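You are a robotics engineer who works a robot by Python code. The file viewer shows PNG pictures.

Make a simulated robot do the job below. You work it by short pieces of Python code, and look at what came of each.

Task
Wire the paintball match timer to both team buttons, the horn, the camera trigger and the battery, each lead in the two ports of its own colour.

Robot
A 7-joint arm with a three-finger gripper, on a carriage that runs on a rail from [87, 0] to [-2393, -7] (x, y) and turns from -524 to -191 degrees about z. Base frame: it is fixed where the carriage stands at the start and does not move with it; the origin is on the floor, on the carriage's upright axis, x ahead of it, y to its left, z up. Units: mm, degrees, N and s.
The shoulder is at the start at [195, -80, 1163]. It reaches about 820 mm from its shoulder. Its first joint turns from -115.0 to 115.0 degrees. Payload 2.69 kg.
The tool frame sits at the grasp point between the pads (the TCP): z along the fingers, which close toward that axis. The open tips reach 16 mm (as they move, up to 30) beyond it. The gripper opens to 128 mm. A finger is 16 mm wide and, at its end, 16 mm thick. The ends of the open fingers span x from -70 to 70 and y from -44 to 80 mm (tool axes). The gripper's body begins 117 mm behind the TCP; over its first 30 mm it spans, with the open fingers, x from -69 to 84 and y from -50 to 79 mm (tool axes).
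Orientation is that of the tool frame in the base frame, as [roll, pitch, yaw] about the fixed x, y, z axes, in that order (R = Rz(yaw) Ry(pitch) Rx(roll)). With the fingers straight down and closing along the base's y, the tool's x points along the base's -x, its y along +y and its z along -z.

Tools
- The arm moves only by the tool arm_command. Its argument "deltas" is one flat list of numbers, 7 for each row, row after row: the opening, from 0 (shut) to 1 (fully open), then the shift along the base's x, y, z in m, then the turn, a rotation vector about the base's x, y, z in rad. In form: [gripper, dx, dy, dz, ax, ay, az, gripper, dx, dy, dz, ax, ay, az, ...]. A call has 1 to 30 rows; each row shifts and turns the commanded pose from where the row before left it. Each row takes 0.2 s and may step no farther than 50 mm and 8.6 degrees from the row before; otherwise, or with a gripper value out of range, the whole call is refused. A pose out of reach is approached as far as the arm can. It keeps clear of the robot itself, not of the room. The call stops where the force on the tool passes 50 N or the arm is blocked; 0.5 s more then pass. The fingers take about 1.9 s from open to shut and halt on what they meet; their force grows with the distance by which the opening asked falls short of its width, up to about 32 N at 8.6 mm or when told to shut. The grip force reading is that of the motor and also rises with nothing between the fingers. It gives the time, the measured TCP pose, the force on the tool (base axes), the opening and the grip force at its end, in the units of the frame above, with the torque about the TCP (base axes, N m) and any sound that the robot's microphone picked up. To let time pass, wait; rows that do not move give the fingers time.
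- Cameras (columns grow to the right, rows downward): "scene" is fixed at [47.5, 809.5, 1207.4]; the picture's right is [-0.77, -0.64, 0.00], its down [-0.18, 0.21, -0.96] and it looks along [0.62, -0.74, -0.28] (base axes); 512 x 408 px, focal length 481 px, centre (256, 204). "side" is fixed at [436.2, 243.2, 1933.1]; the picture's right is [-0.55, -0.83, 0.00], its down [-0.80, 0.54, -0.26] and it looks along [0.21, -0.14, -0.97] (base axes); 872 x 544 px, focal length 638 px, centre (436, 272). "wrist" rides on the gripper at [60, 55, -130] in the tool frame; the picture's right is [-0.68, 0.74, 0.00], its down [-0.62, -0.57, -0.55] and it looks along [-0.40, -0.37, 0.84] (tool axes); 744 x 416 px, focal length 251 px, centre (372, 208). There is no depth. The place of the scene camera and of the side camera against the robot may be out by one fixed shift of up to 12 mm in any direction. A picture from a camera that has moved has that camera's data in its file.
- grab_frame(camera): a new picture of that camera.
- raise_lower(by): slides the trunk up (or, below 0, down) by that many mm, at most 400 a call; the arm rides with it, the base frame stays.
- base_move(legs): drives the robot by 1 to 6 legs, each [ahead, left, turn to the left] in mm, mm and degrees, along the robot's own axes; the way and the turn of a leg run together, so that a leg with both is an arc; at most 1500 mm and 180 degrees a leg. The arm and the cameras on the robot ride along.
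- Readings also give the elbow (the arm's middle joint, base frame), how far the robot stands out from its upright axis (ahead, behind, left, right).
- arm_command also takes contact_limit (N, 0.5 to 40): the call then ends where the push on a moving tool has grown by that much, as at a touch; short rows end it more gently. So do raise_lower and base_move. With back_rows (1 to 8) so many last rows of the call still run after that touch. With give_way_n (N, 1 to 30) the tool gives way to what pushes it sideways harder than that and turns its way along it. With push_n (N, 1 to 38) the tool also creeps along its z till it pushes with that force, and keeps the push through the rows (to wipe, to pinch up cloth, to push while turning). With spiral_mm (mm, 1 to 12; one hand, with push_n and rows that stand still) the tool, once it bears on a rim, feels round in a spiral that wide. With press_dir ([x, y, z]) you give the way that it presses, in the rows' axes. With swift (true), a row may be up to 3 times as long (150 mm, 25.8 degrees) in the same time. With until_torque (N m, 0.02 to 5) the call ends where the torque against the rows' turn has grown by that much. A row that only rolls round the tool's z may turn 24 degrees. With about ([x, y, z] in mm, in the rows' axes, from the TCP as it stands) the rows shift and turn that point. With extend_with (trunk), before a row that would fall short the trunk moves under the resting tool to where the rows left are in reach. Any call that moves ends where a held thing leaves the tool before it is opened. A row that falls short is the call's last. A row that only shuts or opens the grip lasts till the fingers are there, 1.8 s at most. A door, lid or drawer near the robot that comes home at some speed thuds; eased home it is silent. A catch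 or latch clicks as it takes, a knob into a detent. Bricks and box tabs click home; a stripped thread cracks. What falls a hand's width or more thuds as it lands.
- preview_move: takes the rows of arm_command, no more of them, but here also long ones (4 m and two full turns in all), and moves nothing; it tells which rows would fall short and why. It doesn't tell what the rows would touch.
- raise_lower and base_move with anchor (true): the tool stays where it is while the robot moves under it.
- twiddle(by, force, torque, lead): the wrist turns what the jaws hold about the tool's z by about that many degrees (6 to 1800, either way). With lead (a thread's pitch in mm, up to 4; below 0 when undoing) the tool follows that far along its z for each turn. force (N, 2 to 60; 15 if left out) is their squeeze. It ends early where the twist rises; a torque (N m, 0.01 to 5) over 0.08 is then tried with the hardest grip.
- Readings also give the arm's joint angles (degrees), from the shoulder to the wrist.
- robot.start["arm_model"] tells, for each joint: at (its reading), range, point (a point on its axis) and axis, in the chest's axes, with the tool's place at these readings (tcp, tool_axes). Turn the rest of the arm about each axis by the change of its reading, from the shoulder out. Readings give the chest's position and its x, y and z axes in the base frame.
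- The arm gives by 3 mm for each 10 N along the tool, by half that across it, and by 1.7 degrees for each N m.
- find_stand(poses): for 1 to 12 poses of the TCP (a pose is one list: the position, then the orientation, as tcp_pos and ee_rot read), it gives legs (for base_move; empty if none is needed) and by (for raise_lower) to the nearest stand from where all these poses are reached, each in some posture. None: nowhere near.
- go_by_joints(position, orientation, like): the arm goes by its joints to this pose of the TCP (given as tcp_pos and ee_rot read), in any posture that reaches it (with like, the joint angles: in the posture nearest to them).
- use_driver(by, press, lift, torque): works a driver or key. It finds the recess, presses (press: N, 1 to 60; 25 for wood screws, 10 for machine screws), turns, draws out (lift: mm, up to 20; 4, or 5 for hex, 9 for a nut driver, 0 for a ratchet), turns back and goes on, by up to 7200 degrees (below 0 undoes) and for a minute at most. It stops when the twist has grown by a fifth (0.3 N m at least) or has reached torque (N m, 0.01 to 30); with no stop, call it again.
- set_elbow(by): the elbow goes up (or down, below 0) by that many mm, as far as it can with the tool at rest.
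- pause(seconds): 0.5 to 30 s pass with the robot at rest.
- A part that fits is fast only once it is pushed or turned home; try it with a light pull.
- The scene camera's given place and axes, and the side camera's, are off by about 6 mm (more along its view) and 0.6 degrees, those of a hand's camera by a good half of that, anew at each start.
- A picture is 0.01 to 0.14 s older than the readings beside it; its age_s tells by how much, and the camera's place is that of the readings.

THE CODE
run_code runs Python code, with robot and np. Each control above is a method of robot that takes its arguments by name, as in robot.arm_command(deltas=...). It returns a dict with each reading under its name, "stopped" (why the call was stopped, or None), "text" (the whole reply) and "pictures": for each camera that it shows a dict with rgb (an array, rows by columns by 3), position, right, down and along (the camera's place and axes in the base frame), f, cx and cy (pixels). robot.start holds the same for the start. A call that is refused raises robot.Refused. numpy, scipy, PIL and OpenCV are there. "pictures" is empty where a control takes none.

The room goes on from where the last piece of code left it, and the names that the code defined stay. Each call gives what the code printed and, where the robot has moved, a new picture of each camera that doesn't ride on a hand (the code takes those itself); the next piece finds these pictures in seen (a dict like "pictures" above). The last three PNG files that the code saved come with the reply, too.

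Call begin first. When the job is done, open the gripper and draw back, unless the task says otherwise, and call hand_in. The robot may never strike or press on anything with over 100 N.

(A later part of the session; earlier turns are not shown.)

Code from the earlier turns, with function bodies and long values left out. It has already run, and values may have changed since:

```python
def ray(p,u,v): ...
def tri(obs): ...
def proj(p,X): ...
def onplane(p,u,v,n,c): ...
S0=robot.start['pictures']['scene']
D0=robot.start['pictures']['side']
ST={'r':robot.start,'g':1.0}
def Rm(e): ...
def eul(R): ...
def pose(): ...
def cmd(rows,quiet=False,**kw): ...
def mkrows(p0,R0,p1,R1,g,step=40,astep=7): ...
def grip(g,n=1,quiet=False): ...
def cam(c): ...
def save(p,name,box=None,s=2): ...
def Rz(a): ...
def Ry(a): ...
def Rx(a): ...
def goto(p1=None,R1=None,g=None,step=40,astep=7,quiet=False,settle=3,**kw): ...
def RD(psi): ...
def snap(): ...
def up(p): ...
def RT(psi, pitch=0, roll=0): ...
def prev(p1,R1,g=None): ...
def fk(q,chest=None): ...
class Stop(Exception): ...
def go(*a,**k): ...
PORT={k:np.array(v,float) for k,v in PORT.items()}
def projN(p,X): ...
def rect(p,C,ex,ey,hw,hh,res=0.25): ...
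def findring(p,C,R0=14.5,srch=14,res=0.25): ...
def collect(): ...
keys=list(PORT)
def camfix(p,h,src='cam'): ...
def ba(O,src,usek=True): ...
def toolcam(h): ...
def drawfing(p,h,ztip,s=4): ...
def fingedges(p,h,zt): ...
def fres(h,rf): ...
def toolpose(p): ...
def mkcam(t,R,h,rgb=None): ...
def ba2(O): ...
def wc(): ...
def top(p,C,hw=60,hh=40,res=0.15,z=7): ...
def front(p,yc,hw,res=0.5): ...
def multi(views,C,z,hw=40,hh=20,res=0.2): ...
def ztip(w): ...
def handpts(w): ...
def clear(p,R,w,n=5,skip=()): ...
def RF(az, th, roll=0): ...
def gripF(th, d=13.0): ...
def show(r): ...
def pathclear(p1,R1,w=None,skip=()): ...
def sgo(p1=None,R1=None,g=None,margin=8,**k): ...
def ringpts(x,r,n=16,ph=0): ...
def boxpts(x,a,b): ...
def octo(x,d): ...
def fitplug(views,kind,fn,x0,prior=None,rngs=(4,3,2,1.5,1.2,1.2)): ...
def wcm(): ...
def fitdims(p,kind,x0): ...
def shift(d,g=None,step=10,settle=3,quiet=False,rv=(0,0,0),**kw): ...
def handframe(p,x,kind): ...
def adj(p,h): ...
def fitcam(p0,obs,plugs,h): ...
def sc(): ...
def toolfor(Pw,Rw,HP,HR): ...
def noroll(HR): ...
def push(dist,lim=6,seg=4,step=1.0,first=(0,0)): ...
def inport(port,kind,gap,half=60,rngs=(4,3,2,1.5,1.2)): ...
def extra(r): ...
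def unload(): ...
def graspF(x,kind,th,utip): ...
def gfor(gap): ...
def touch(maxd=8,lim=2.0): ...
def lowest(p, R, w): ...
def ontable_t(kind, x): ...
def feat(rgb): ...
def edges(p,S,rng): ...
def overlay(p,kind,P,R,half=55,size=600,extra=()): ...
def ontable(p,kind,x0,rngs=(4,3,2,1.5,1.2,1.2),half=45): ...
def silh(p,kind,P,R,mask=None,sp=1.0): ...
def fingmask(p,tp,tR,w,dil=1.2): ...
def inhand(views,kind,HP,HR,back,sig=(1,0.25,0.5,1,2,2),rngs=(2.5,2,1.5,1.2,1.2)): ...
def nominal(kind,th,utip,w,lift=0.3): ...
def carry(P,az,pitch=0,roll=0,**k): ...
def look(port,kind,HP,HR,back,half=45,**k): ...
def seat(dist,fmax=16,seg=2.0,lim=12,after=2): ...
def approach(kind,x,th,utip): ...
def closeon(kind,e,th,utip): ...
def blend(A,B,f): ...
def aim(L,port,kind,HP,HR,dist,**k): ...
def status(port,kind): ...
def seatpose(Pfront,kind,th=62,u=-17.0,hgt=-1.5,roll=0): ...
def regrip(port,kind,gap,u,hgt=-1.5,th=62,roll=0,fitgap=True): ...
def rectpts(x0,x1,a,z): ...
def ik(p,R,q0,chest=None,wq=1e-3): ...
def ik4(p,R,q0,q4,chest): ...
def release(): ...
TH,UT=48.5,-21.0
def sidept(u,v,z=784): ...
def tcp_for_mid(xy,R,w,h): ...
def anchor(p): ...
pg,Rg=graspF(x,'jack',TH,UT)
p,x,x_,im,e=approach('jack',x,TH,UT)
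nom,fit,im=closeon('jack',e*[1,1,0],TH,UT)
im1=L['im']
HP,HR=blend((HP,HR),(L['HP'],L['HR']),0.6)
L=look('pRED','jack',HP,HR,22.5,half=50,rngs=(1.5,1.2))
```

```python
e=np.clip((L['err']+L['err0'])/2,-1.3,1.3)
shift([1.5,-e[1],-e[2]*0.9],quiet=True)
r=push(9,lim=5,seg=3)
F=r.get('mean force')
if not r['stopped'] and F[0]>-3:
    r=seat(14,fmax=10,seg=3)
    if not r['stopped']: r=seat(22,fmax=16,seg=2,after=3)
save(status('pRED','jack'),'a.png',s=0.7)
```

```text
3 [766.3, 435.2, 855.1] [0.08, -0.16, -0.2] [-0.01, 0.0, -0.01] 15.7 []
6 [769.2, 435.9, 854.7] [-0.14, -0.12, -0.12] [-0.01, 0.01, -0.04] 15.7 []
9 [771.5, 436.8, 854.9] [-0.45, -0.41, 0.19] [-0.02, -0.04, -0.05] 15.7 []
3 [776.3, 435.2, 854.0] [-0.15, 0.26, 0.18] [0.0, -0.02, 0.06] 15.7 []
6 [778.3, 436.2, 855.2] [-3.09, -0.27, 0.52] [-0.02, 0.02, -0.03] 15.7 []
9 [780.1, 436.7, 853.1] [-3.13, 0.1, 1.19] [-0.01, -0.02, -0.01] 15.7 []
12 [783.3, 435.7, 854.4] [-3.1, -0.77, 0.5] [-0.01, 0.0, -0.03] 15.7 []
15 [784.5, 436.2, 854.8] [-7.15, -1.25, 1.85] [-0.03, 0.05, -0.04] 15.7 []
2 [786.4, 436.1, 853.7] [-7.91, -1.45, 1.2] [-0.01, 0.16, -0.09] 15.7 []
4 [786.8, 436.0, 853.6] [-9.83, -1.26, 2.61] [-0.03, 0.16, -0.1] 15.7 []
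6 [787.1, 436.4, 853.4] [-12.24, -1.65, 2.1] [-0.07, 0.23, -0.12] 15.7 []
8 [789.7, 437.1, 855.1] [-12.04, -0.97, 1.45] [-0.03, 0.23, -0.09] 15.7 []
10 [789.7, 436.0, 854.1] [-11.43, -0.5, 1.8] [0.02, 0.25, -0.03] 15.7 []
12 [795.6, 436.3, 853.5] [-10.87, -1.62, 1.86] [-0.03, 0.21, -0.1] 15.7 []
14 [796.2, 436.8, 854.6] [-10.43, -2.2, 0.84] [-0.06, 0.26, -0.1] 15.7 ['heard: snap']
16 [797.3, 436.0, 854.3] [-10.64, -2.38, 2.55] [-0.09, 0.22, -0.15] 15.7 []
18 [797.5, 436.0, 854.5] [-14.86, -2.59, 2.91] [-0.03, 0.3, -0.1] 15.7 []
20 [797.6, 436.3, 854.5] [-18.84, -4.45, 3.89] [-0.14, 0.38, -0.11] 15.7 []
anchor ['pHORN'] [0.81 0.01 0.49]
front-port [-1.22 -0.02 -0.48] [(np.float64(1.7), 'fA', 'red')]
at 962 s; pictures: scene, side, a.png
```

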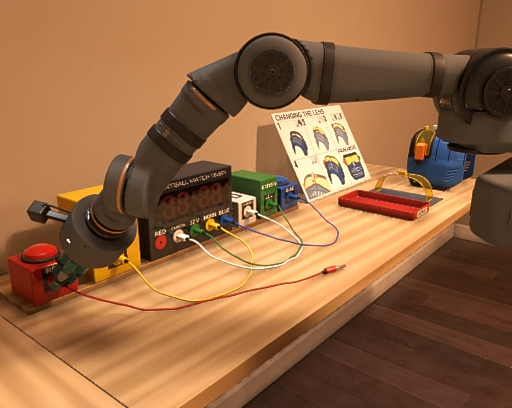

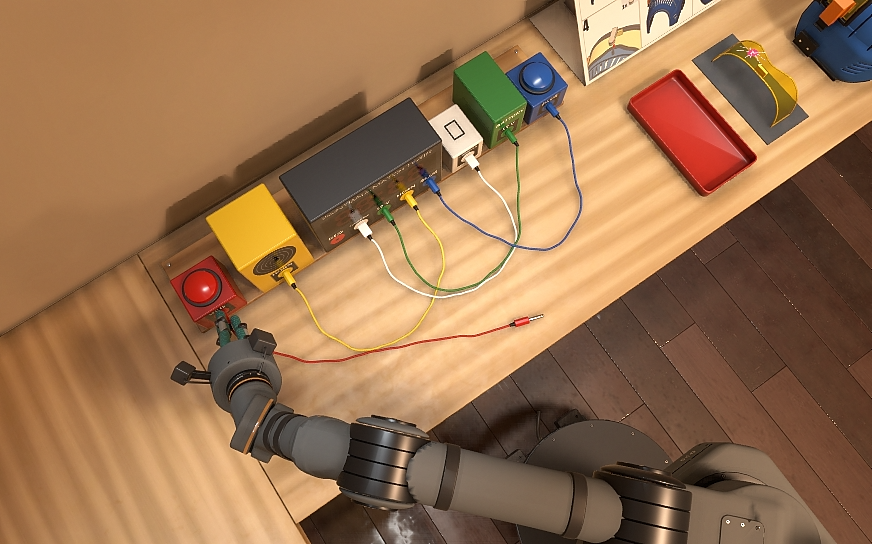

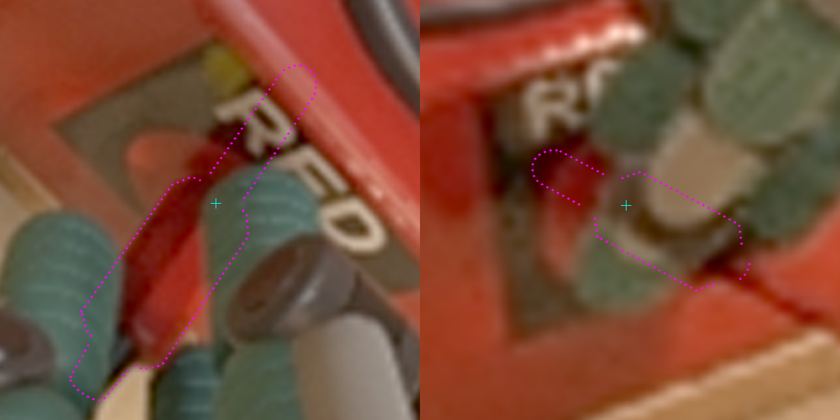

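```python
release()
shift([-8,0,25],step=5,quiet=True)
sgo([770,405,895],RF(0,40),step=10,astep=4,margin=5)
p,x,im=inport('pRED','jack',0.5,half=36,rngs=(2,1.5,1.2));save(im,'a.png',s=0.7)
a=sidept(521.5,321.5,788);b=sidept(543,316,788);d=(b-a)/np.linalg.norm(b-a)
x=np.r_[a+12.5*d,np.degrees(np.arctan2(d[1],d[0]))];print(x)
pg,Rg=graspF(x,'jack',TH,UT);print(pg,clear(pg,Rg,23,3,skip=('table',)))
for q0 in([-30,40,70,80,105,-55,67],[-50,60,80,30,-60,85,160]):
    print(ik(pg,Rg,np.array(q0,float)))
```

```text
unloaded [797.4, 435.9, 854.4] [-1.77, 1.57, 0.06]
t 971.3 pos [791.1, 435.9, 862.1] rot [131.1, -0.4, 91.3] F [-0.36, -0.05, -0.14] T [-0.03, -0.01, -0.03] w 23.5 gf 0.1 q [-44.5, 0.4, 75.0, 66.6, 96.3, -35.7, 44.3] stop None
t 974.7 pos [769.7, 405.1, 895.3] rot [139.8, 0.2, 90.2] F [-0.18, 0.32, 0.41] T [0.03, -0.01, 0.01] w 23.5 gf 0.2 q [-43.4, 1.8, 63.1, 77.1, 113.5, -30.6, 24.3] stop None
anchor ['pRED', 'pHORN'] [ 0.68 -0.25  0.71]
gap,pitch,yaw,roll [ 0.5   0.59  1.66 -8.15] sd [0.22 1.53 0.29 1.76] 0.27
[ 528.75  -12.24 -109.2 ]
[540.68  21.99 811.18] [(np.float64(186.8), 'cam', 'timer'), (np.float64(187.3), 'body', 'timer'), (np.float64(189.7), 'body', 'horn')]
(array([-49.58,  34.27,  73.92,  90.43, 152.43, -68.62,  93.72]), np.float64(0.0017846037783779932))
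(array([-96.02,  88.67, 107.88,   2.  , -81.47, 117.62, 172.  ]), np.float64(2.800808375051142))
at 975 s; pictures: scene, side, a.png
```

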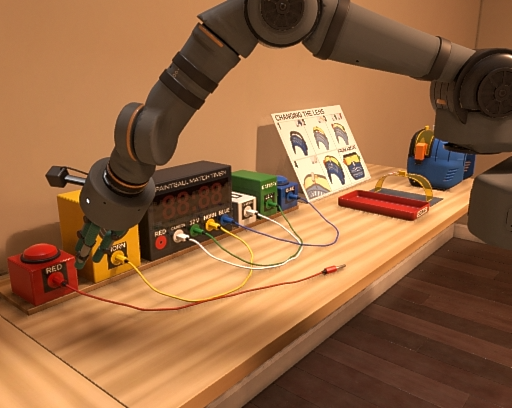

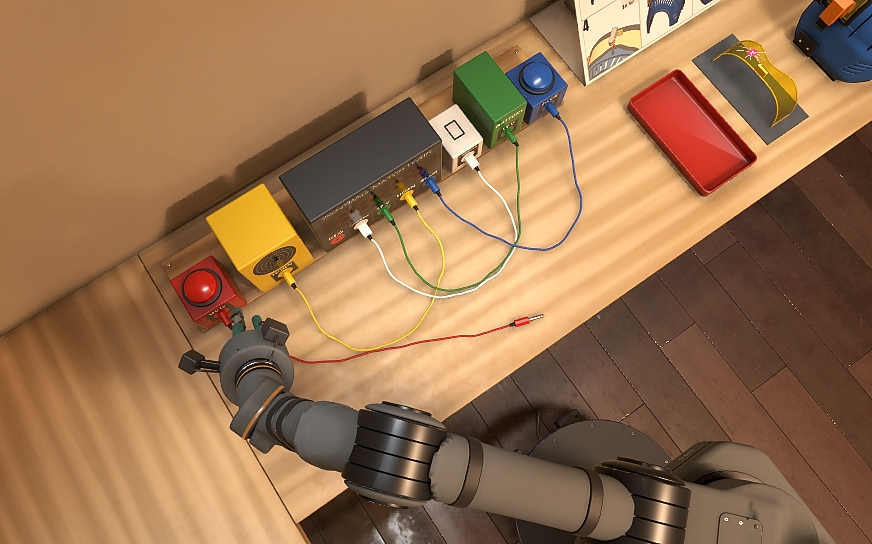

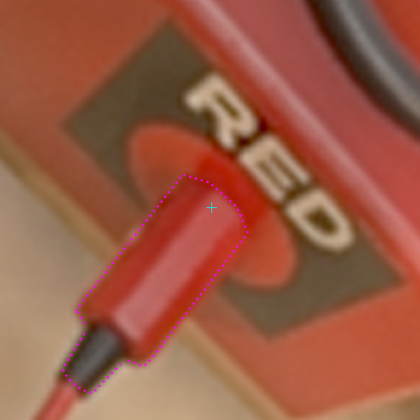

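```python
sgo([740,290,920],RF(-15,48),step=20,astep=4,g=gfor(18))
sgo([660,140,910],RF(-60,48),step=20,astep=4)
sgo(pg+[14,30,45],Rg,step=20,astep=4)
p=wcm();x,im0=ontable(p,'jack',x,rngs=(5,4,3,2,1.5,1.2));pg,Rg=graspF(x,'jack',TH,UT);print(prev(pg,Rg));save(im0,'a.png',s=0.7)
```

```text
t 976.8 pos [742.4, 291.1, 921.2] rot [132.1, -0.2, 74.8] F [-0.11, -0.64, -0.17] T [-0.03, -0.02, 0.0] w 23.5 gf 0.0 q [-44.2, 5.1, 53.3, 104.2, 88.1, -44.4, 71.7] stop None
t 979.9 pos [659.2, 139.2, 910.4] rot [132.0, 0.1, 30.0] F [-0.17, -0.24, -0.1] T [0.01, 0.02, 0.03] w 23.5 gf 0.1 q [-48.1, 15.0, 55.1, 104.1, 127.0, -61.3, 79.7] stop None
t 983.2 pos [553.7, 52.1, 855.4] rot [131.4, 0.1, -19.1] F [-0.08, -0.22, -0.25] T [-0.01, 0.0, 0.01] w 23.5 gf 0.1 q [-43.6, 22.6, 67.5, 90.9, 161.7, -75.4, 92.9] stop None
on table [ 527.48   -8.34 -108.05] [0.12 0.25 0.25] 0.2
every row is in reach
at 983 s; pictures: scene, side, a.png
```

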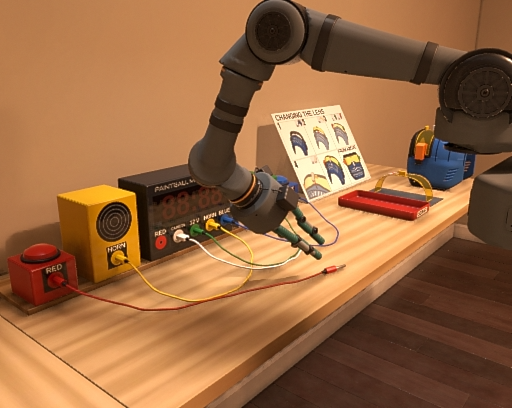

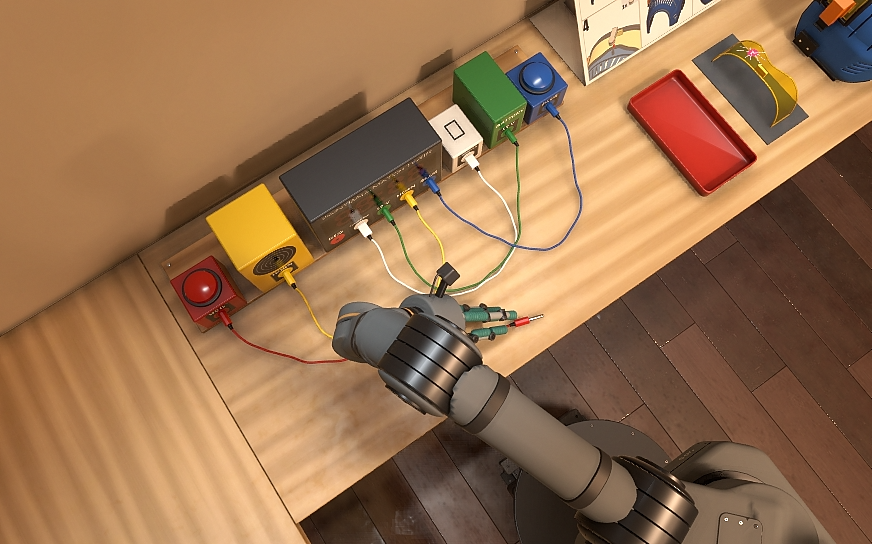

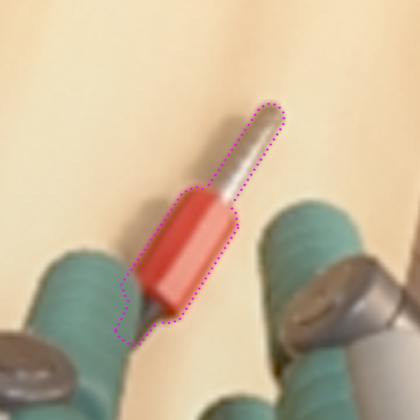

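```python
sgo(pg+[3,8,30],Rg,step=10,astep=4,quiet=True)
p,x,x_,im,e=approach('jack',x,TH,UT);save(im,'a.png',s=0.7);show(ST['r'])
```

```text
on table [ 527.85   -8.67 -107.98] [0.11 0.21 0.27] 0.18
on table [ 527.78   -7.55 -108.45] [0.1  0.19 0.23] 0.14
touch True [538.6, 26.1, 812.7] [0.04, -0.03, -0.27]
dz 0.63
err by earlier fit (plug axes) [-0.94  0.38 -2.06]
on table [ 527.23   -8.33 -108.23] [0.11 0.2  0.21] 0.21
err (plug axes) [-0.38 -0.04 -2.06]
t 991.2 pos [538.6, 26.1, 812.7] rot [131.4, 0.0, -17.9] F [0.04, -0.03, -0.27] T [-0.01, -0.01, 0.0] w 23.5 gf 0.1 q [-42.7, 23.9, 72.8, 95.0, 152.0, -66.2, 96.3] stop None
at 991 s; pictures: scene, side, a.png
```

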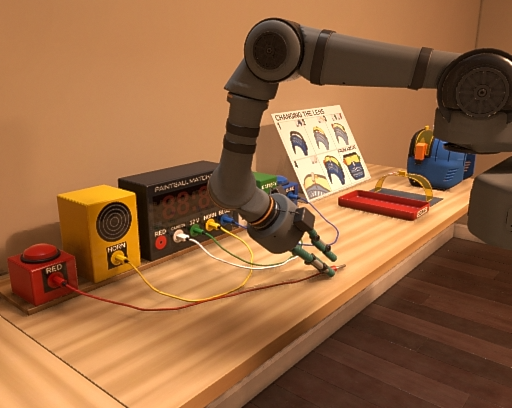

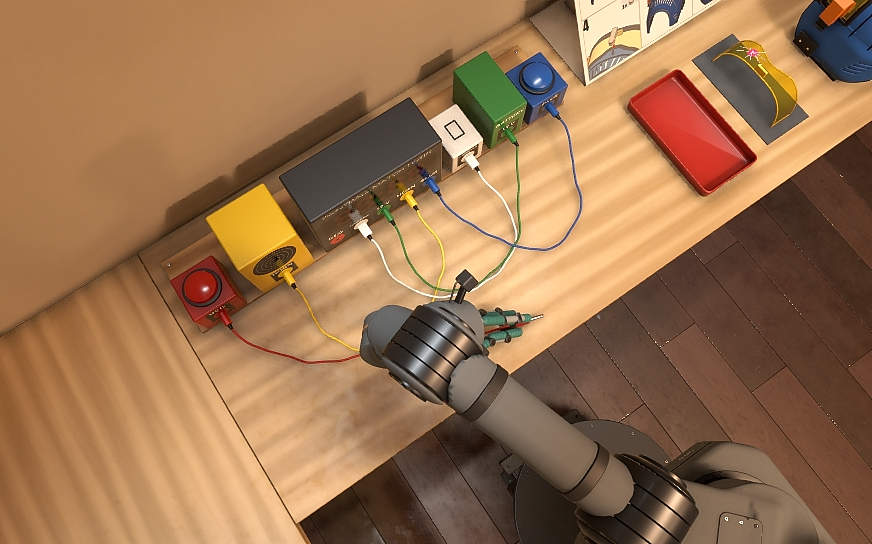

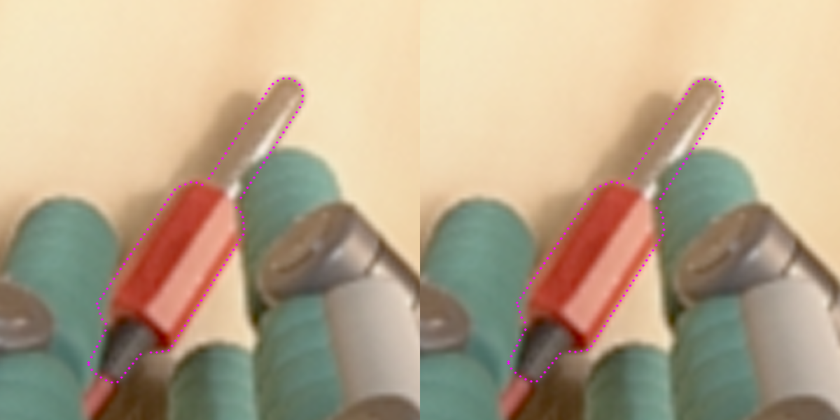

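```python
nom,fit,im=closeon('jack',e*[1,1,0],TH,UT);save(im,'a.png',s=0.7)
HP,HR=blend(nom,fit,0.8)
assert 14<ST['r']['gripper_width']<17
carry([575,40,835],-90)
carry([650,100,862],-55)
carry([725,170,865],-20)
carry([768,197,845],0)
carry(PORT['tRED']-[30+14,0,0],0,step=8)
L=look('tRED','jack',HP,HR,22.5,half=55,rngs=(2,1.5,1.5,1.2));im1=L['im']
HP,HR=blend((HP,HR),(L['HP'],L['HR']),0.6)
aim(L,'tRED','jack',HP,HR,6)
L=look('tRED','jack',HP,HR,22.5,half=50,rngs=(1.5,1.2));save(np.vstack([im1,L['im']]),'b.png',s=0.7)
```

```text
touch True [539.2, 25.6, 810.4] [0.09, -0.02, -0.03]
t 1000.9 pos [539.4, 25.3, 810.2] rot [131.9, -0.2, -17.8] F [-0.12, 0.09, 0.11] T [0.0, -0.02, 0.01] w 15.4 gf 31.7 q [-42.7, 24.0, 72.7, 95.2, 151.6, -65.6, 96.4] stop None
in hand d [ 0.3  -0.09 -0.25 -0.1   0.13 -0.58] sd [0.37 0.21 0.4  0.63 0.47 0.3 ] 0.09
t 1003.6 pos [539.8, 26.3, 831.0] rot [131.8, -0.2, -17.9] F [-0.09, -0.03, -0.15] T [-0.01, 0.01, 0.02] w 15.4 gf 32.2 q [-43.0, 24.3, 69.0, 97.6, 152.5, -66.7, 95.6] stop None
t 1006.5 pos [573.0, 75.1, 858.9] rot [131.4, -0.1, 0.5] F [-0.29, -0.04, -0.09] T [-0.03, 0.0, -0.02] w 15.4 gf 32.2 q [-47.5, 20.0, 64.1, 100.8, 144.8, -66.4, 92.1] stop None
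t 1009.5 pos [628.0, 132.4, 885.2] rot [131.0, 0.0, 35.6] F [-0.17, -0.19, 0.0] T [0.0, -0.01, 0.01] w 15.4 gf 32.5 q [-49.9, 15.3, 56.6, 116.3, 110.6, -57.5, 95.9] stop None
t 1012.5 pos [691.5, 182.0, 888.9] rot [131.5, 0.2, 70.0] F [0.11, 0.09, -0.21] T [-0.02, 0.02, -0.01] w 15.4 gf 31.9 q [-42.4, 11.0, 53.7, 127.6, 66.0, -57.5, 106.4] stop None
t 1014.9 pos [733.4, 194.9, 869.2] rot [131.5, -0.4, 90.6] F [0.13, 0.1, -0.16] T [-0.02, 0.05, 0.01] w 15.4 gf 31.9 q [-32.2, 8.9, 57.8, 127.7, 37.6, -62.8, 110.0] stop None
t 1016.9 pos [755.3, 200.0, 854.2] rot [131.2, 0.2, 90.6] F [0.23, 0.03, 0.03] T [-0.02, 0.01, -0.01] w 15.4 gf 32.0 q [-31.5, 8.5, 61.6, 120.8, 37.6, -59.7, 107.1] stop None
anchor ['tRED', 'tCAM', 't12'] [ 0.17 -0.21  0.42]
in hand d [ 0.59 -0.31 -0.65 -0.46  0.36 -0.55] sd [0.42 0.26 0.58 1.33 0.81 0.4 ] 0.25
tip-port [-13.37   1.42  -0.61] (unfitted [-13.95   2.23   0.37] ) rpy [-0.64  0.12 -0.41]
move [ 7.61 -2.16  0.24] [0.45 0.02 0.19]
anchor ['tRED', 'tCAM', 't12', 'tHORN'] [0.58 0.38 0.78]
in hand d [ 0.06 -0.06 -0.2  -0.41 -0.69 -0.06] sd [0.38 0.21 0.45 1.31 0.67 0.36] 0.25
tip-port [-5.57 -0.53  0.08] (unfitted [-5.63 -0.41 -0.35] ) rpy [-0.42 -0.35  0.26]
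at 1021 s; pictures: scene, side, a.png, b.png
```

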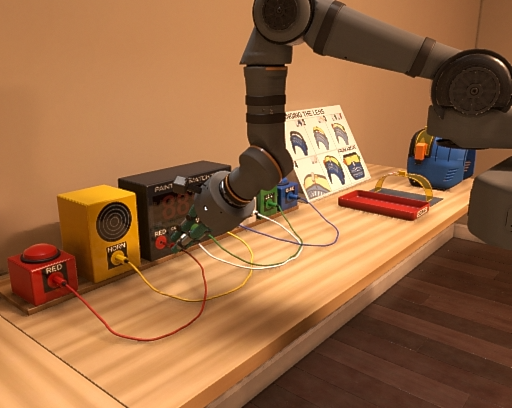

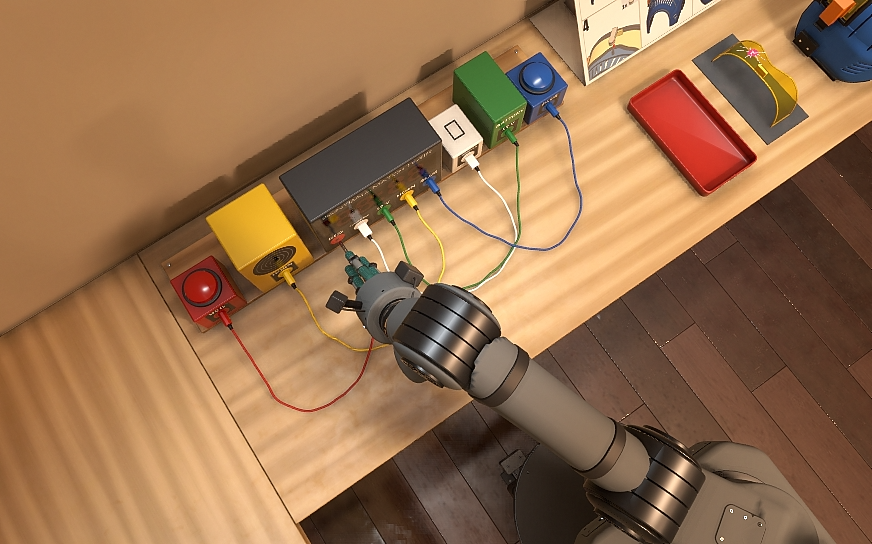

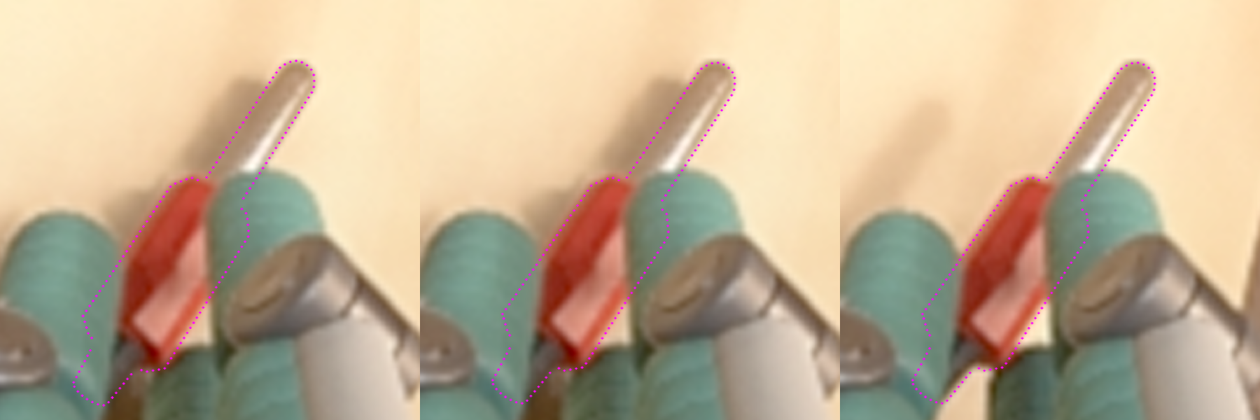

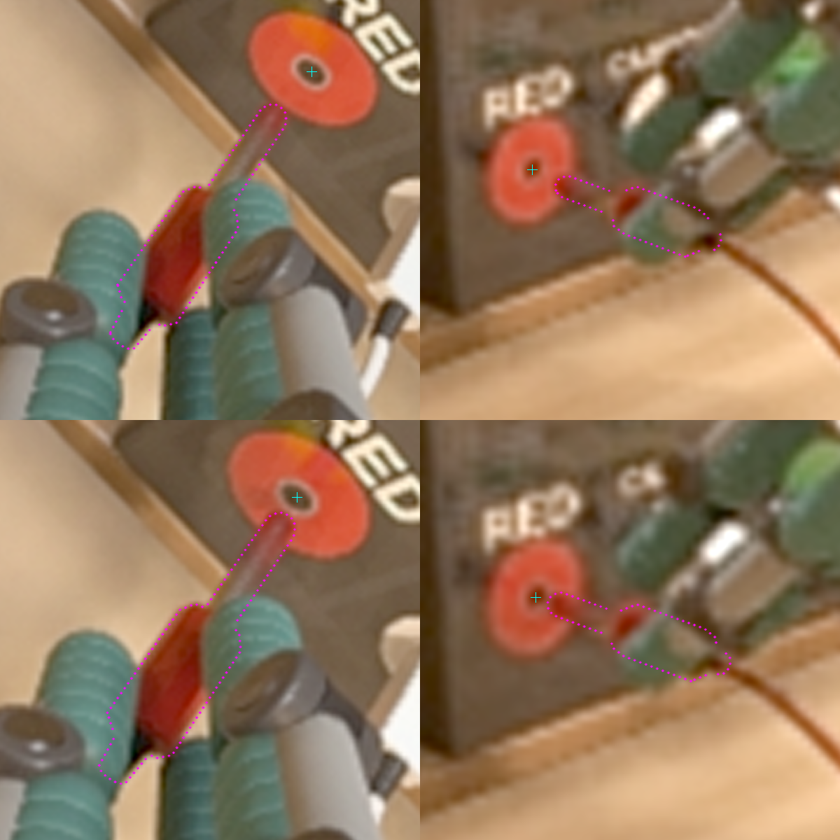

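```python
e=np.clip((L['err']+L['err0'])/2,-1.3,1.3)
shift([1.5,-e[1],-e[2]*0.9],quiet=True)
r=push(9,lim=5,seg=3)
F=r.get('mean force')
if not r['stopped'] and F[0]>-3:
    r=seat(14,fmax=10,seg=3)
    if not r['stopped']: r=seat(22,fmax=16,seg=2,after=3)
save(status('tRED','jack'),'a.png',s=0.7)
```

```text
3 [766.6, 197.8, 853.7] [-0.1, -0.16, -0.16] [0.0, -0.02, -0.02] 15.4 []
6 [769.8, 196.4, 853.1] [0.06, 0.07, 0.3] [0.0, 0.01, 0.02] 15.4 []
9 [772.7, 196.1, 854.6] [-0.82, 0.03, 1.19] [0.01, -0.07, -0.02] 15.4 []
3 [775.5, 197.4, 854.4] [-0.3, -0.29, 0.46] [-0.02, -0.02, 0.01] 15.4 []
6 [776.9, 196.6, 854.9] [-1.55, -0.93, -1.16] [-0.07, 0.12, -0.08] 15.4 []
9 [779.0, 196.6, 854.2] [-4.27, -1.06, 0.12] [-0.07, 0.11, -0.04] 15.4 []
12 [783.2, 196.8, 854.2] [-3.17, -1.51, -0.86] [-0.04, 0.12, -0.13] 15.4 []
15 [786.0, 196.4, 853.8] [-4.9, -0.75, -0.44] [0.0, 0.12, -0.04] 15.4 []
2 [786.7, 197.4, 853.9] [-6.91, -1.36, 0.58] [-0.05, 0.12, -0.07] 15.4 []
4 [787.5, 197.9, 855.9] [-8.76, -1.48, 0.84] [-0.07, 0.16, -0.11] 15.4 []
6 [786.9, 197.2, 854.6] [-11.38, -1.12, 1.32] [-0.01, 0.18, -0.07] 15.4 []
8 [791.8, 197.0, 854.3] [-10.94, -1.39, 1.42] [-0.02, 0.21, -0.09] 15.4 []
10 [792.7, 196.9, 854.2] [-10.79, -0.94, 0.95] [-0.05, 0.25, -0.03] 15.4 []
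12 [794.5, 196.8, 853.8] [-10.21, -1.49, 1.25] [-0.03, 0.23, -0.07] 15.4 []
14 [795.1, 196.2, 853.9] [-10.29, -0.98, 1.4] [-0.04, 0.21, -0.03] 15.4 []
16 [797.9, 195.8, 852.8] [-10.06, -0.65, 1.04] [0.01, 0.26, -0.01] 15.4 ['heard: snap']
18 [798.3, 195.9, 852.9] [-13.94, -1.75, 2.26] [-0.03, 0.34, -0.01] 15.4 []
20 [798.4, 195.9, 853.1] [-18.82, -1.35, 3.21] [-0.04, 0.37, -0.08] 15.4 []
anchor ['pHORN', 't12', 'tHORN'] [0.57 0.54 0.84]
front-port [-0.6   0.17 -0.38] [(np.float64(1.0), 'fA', 'timer')]
at 1052 s; pictures: scene, side, a.png
```

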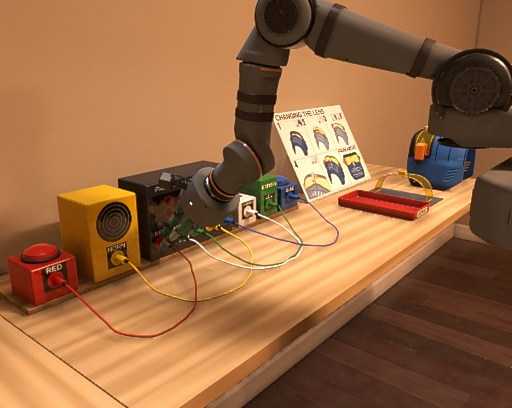

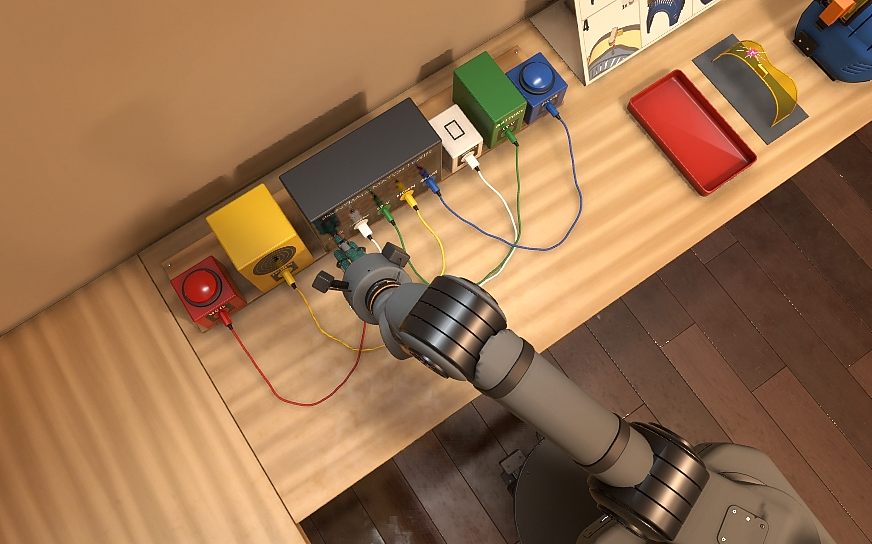

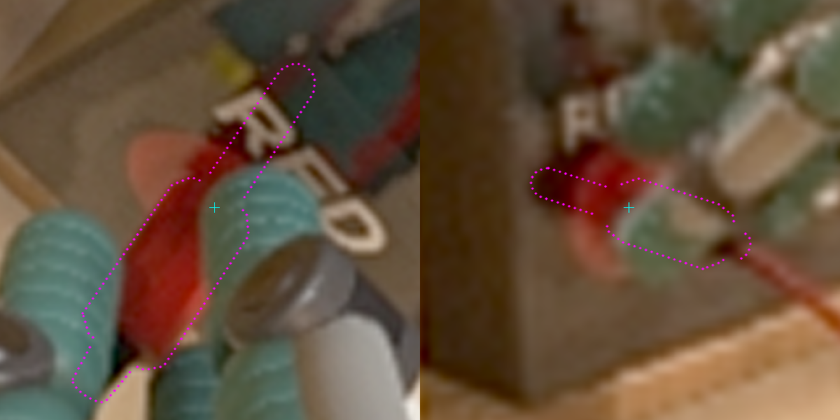

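```python
release()
shift([-8,0,25],step=5,quiet=True)
KIND={'pRED':'jack','pHORN':'jack','tRED':'jack','tCAM':'usb','t12':'dc','tHORN':'jack','tBLUE':'jack','pCAM':'usb','pBAT':'dc','pBLUE':'jack'}
ims={}
for k in ['tRED','pHORN','pRED','tCAM','t12','tHORN','tBLUE','pCAM','pBAT','pBLUE']:
    az=-10 if k in('pBAT','pBLUE') else 0
    sgo([772,PORT[k][1]-34,897],RF(az,41),step=20,astep=4,margin=5,quiet=True)
    print(k,end=' ');p,x,ims[k]=inport(k,KIND[k],0.4,half=36,rngs=(2,1.5,1.2))
save(np.vstack([np.hstack([ims[k] for k in keys[:5]]),np.hstack([ims[k] for k in keys[5:]])]),'a.png',s=0.55)
```

```text
unloaded [798.0, 195.8, 852.7] [-0.37, -0.27, -0.32]
t 1062.5 pos [790.5, 196.9, 864.5] rot [131.3, -0.6, 90.9] F [-0.11, 0.02, -0.39] T [0.02, -0.01, -0.02] w 23.0 gf 0.0 q [-28.8, 7.9, 60.8, 113.6, 34.6, -50.7, 101.5] stop None
tRED anchor ['tRED', 'tHORN'] [0.23 0.26 0.06]
gap,pitch,yaw,roll [ 0.23  0.39 -0.06 -6.3 ] sd [0.19 1.21 0.23 1.75] 0.18
pHORN anchor ['pHORN', 'tCAM'] [ 0.57 -0.47  0.6 ]
gap,pitch,yaw,roll [ 0.34 -0.58 -0.93 -9.11] sd [0.21 1.5  0.3  2.55] 0.45
pRED anchor ['pRED', 'pHORN'] [0.85 0.11 0.58]
gap,pitch,yaw,roll [ 0.79  3.19  0.6  -7.66] sd [0.38 2.94 0.41 1.72] 0.25
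tCAM anchor ['tRED', 'tCAM'] [0.26 1.35 0.17]
gap,pitch,yaw,roll [0.34 0.46 0.38 5.93] sd [0.17 1.23 0.27 2.19] 0.22
t12 anchor ['tCAM', 't12', 'tHORN'] [ 0.58  0.82 -0.05]
gap,pitch,yaw,roll [-0.03 -0.11 -0.31  4.37] sd [0.17 0.99 0.21 4.02] 0.19
tHORN anchor ['t12', 'tHORN', 'pCAM'] [ 0.24 -0.56  0.16]
gap,pitch,yaw,roll [-0.   -0.06 -0.22  8.03] sd [0.16 0.95 0.24 5.23] 0.28
tBLUE anchor ['tHORN', 'tBLUE'] [0.82 0.4  0.42]
gap,pitch,yaw,roll [ 0.21 -0.48  0.56 -0.76] sd [0.2  1.36 0.28 1.84] 0.21
pCAM anchor ['tBLUE', 'pCAM'] [0.75 0.31 0.44]
gap,pitch,yaw,roll [0.65 1.04 0.64 5.45] sd [0.23 1.92 0.33 2.41] 0.26
pBAT anchor ['pCAM', 'pBAT'] [0.3  0.03 0.23]
gap,pitch,yaw,roll [ 0.13 -0.19 -0.91  0.85] sd [0.18 1.05 0.24 2.63] 0.2
pBLUE anchor ['pBAT', 'pBLUE'] [ 0.28  0.45 -0.01]
gap,pitch,yaw,roll [  0.1   -0.06   1.81 -11.01] sd [0.17 0.98 0.27 1.84] 0.34
at 1083 s; pictures: scene, side, a.png
```

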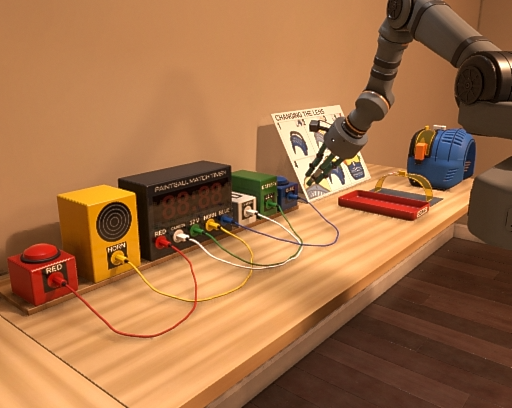

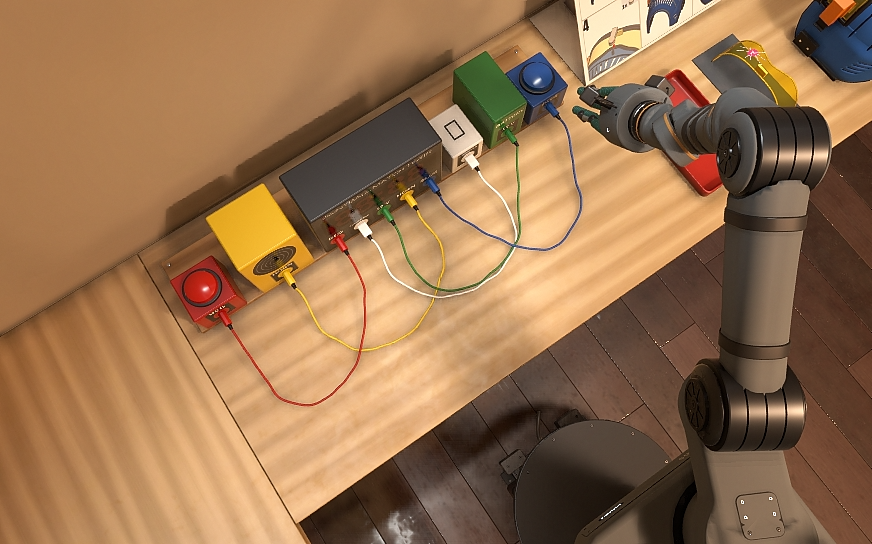

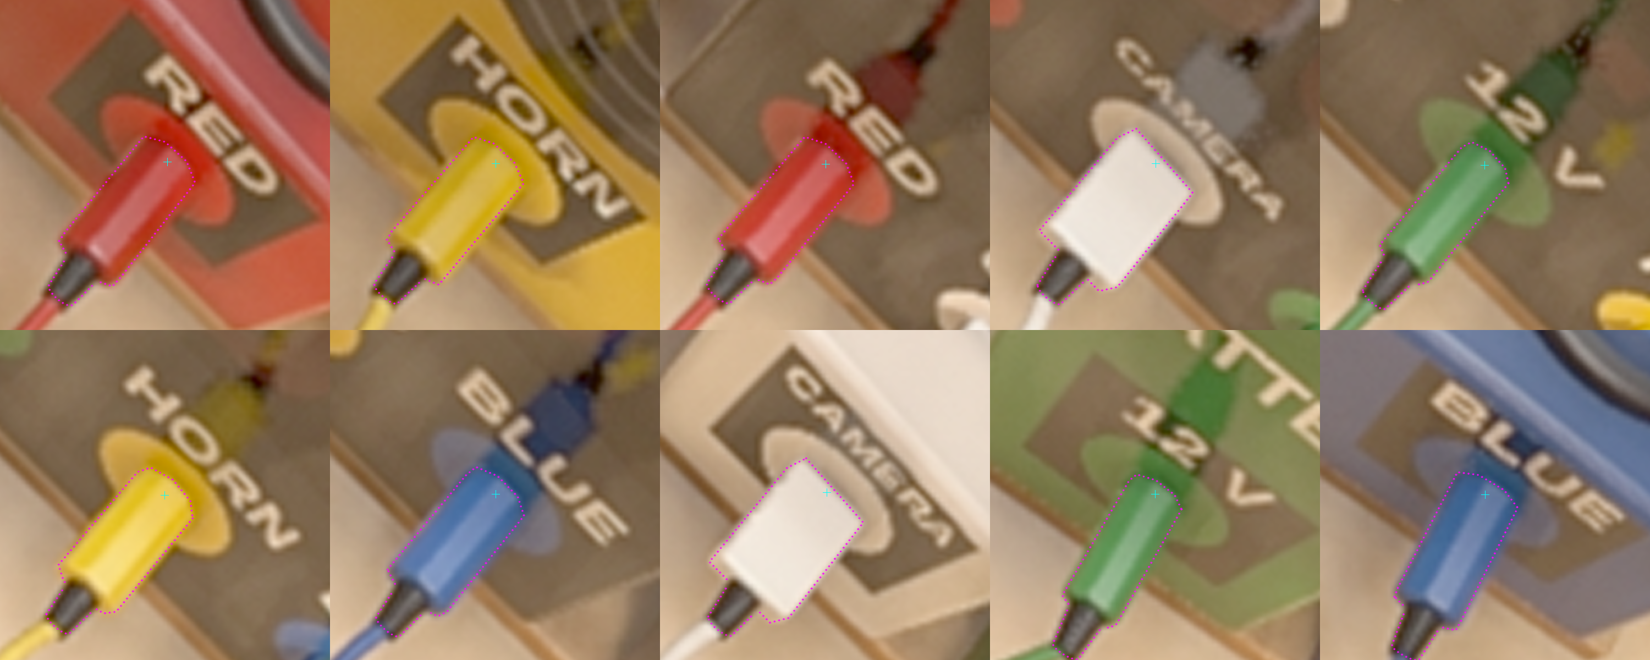

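```python
sgo([700,-280,1000],RF(-15,44),step=20,astep=4)
sgo([660,-280,1060],RF(-15,44),g=1.0,step=20,astep=4)
grip(1.0,4,quiet=True)
r=robot.pause(seconds=5);ST['r']=r;show(r)
a=cam('scene');b=cam('side')
save(np.hstack([S0['rgb'],a['rgb']]),'a.png',s=1.6)
save((D0['rgb']//2+b['rgb']//2),'b.png',s=1.4)
```

```text
t 1084.9 pos [698.9, -281.6, 1002.0] rot [135.7, 0.4, 75.1] F [-0.05, 0.14, 0.25] T [0.03, -0.02, 0.02] w 23.0 gf 0.1 q [24.2, 11.4, 27.5, 130.7, -28.3, -28.6, 114.8] stop None
t 1086.6 pos [659.3, -277.8, 1058.7] rot [136.0, -0.2, 75.1] F [0.09, 0.5, 0.07] T [0.03, 0.01, 0.0] w 127.7 gf 0.0 q [33.7, 1.6, 12.2, 135.9, -50.1, -20.1, 134.0] stop None
t 1092.5 pos [659.1, -277.7, 1058.8] rot [136.0, -0.2, 75.1] F [0.05, -0.11, 0.04] T [-0.03, 0.02, 0.0] w 127.7 gf 0.1 q [33.8, 1.6, 12.2, 135.9, -50.1, -20.1, 134.0] stop None
at 1093 s; pictures: scene, side, a.png, b.png
```

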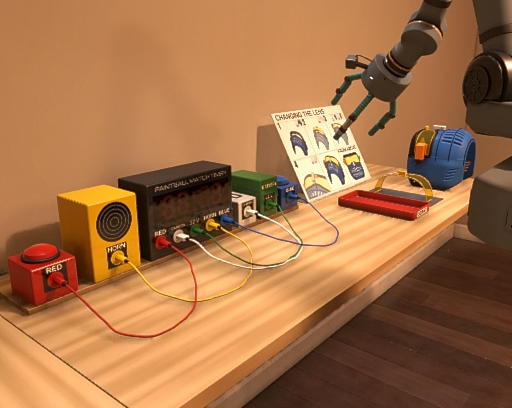

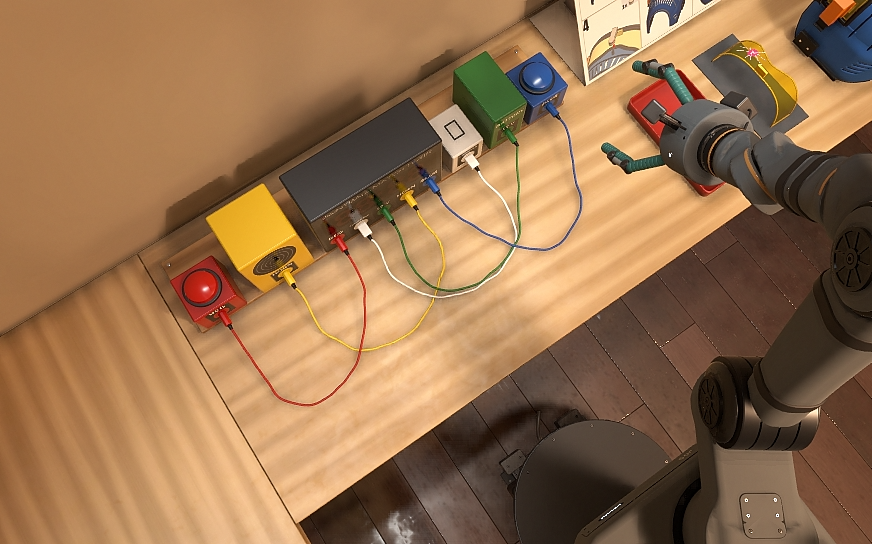

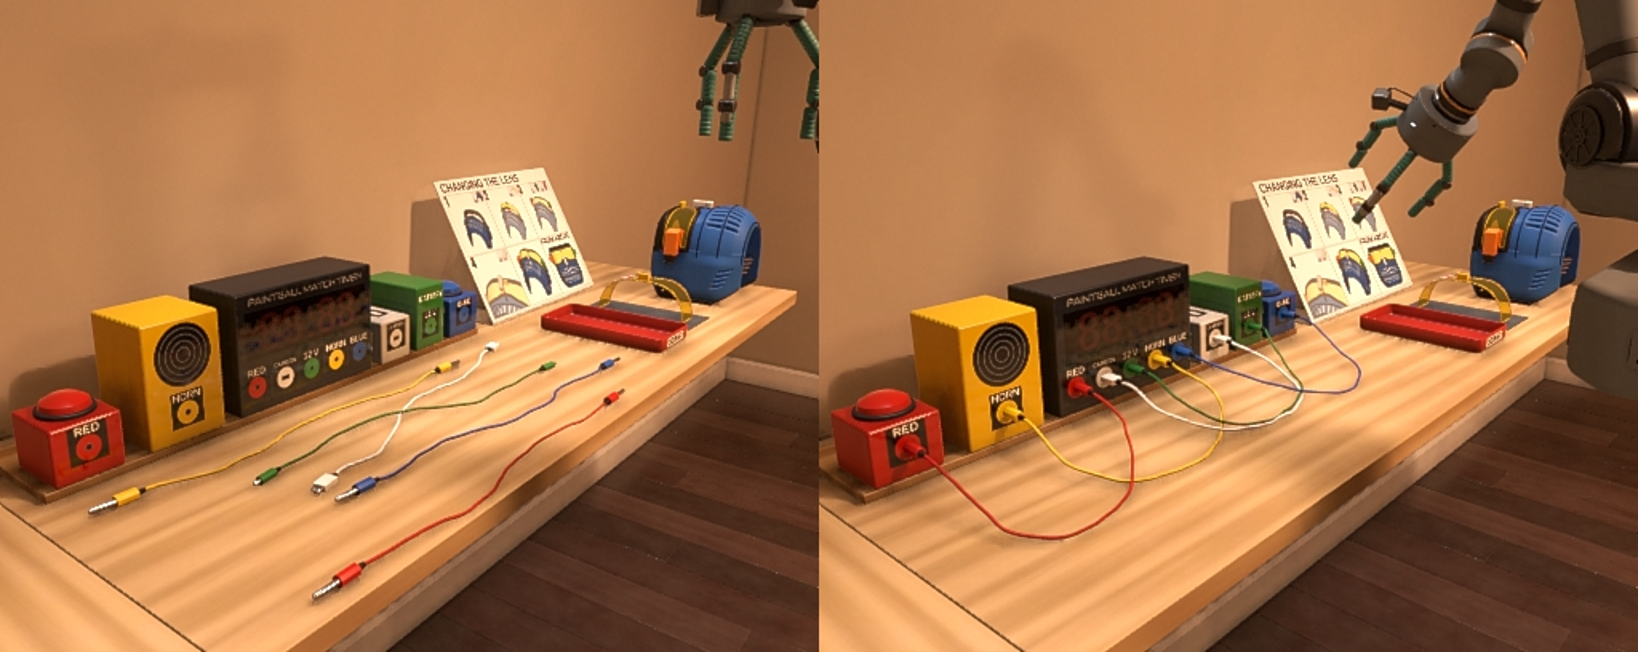

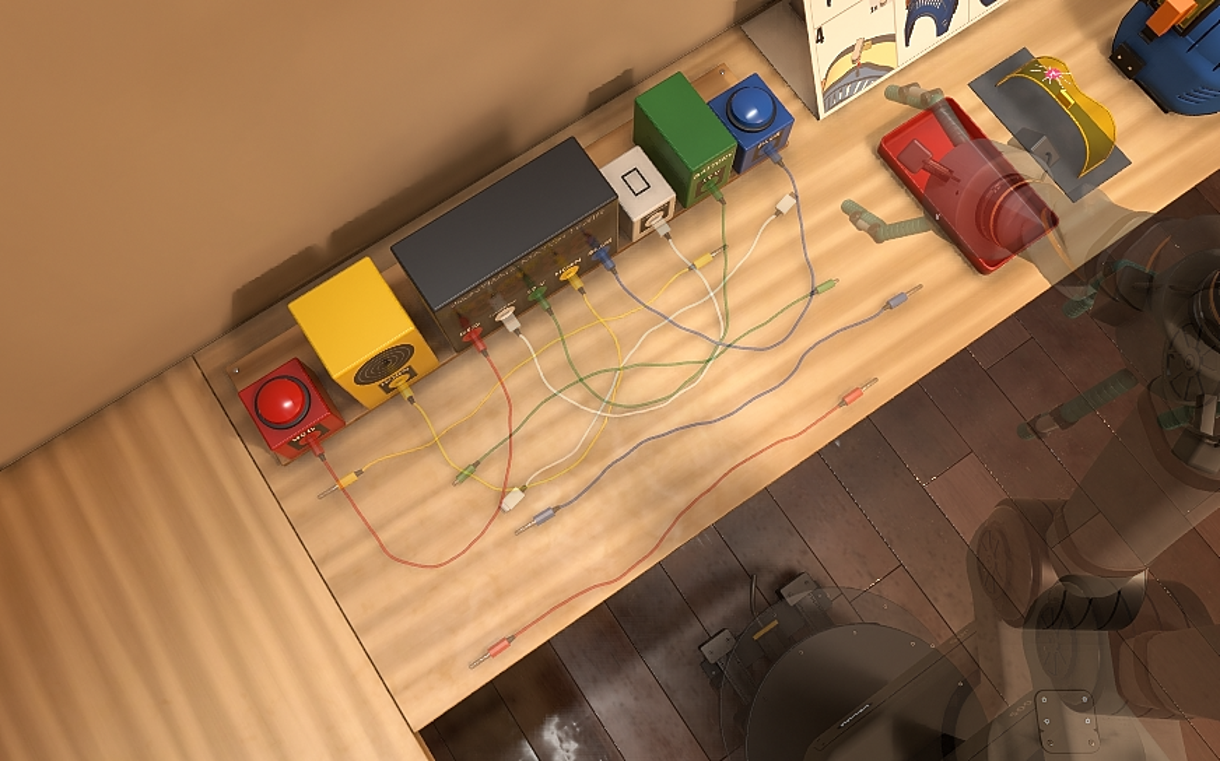

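Request:
hand_in()

```text
Handed in.
```

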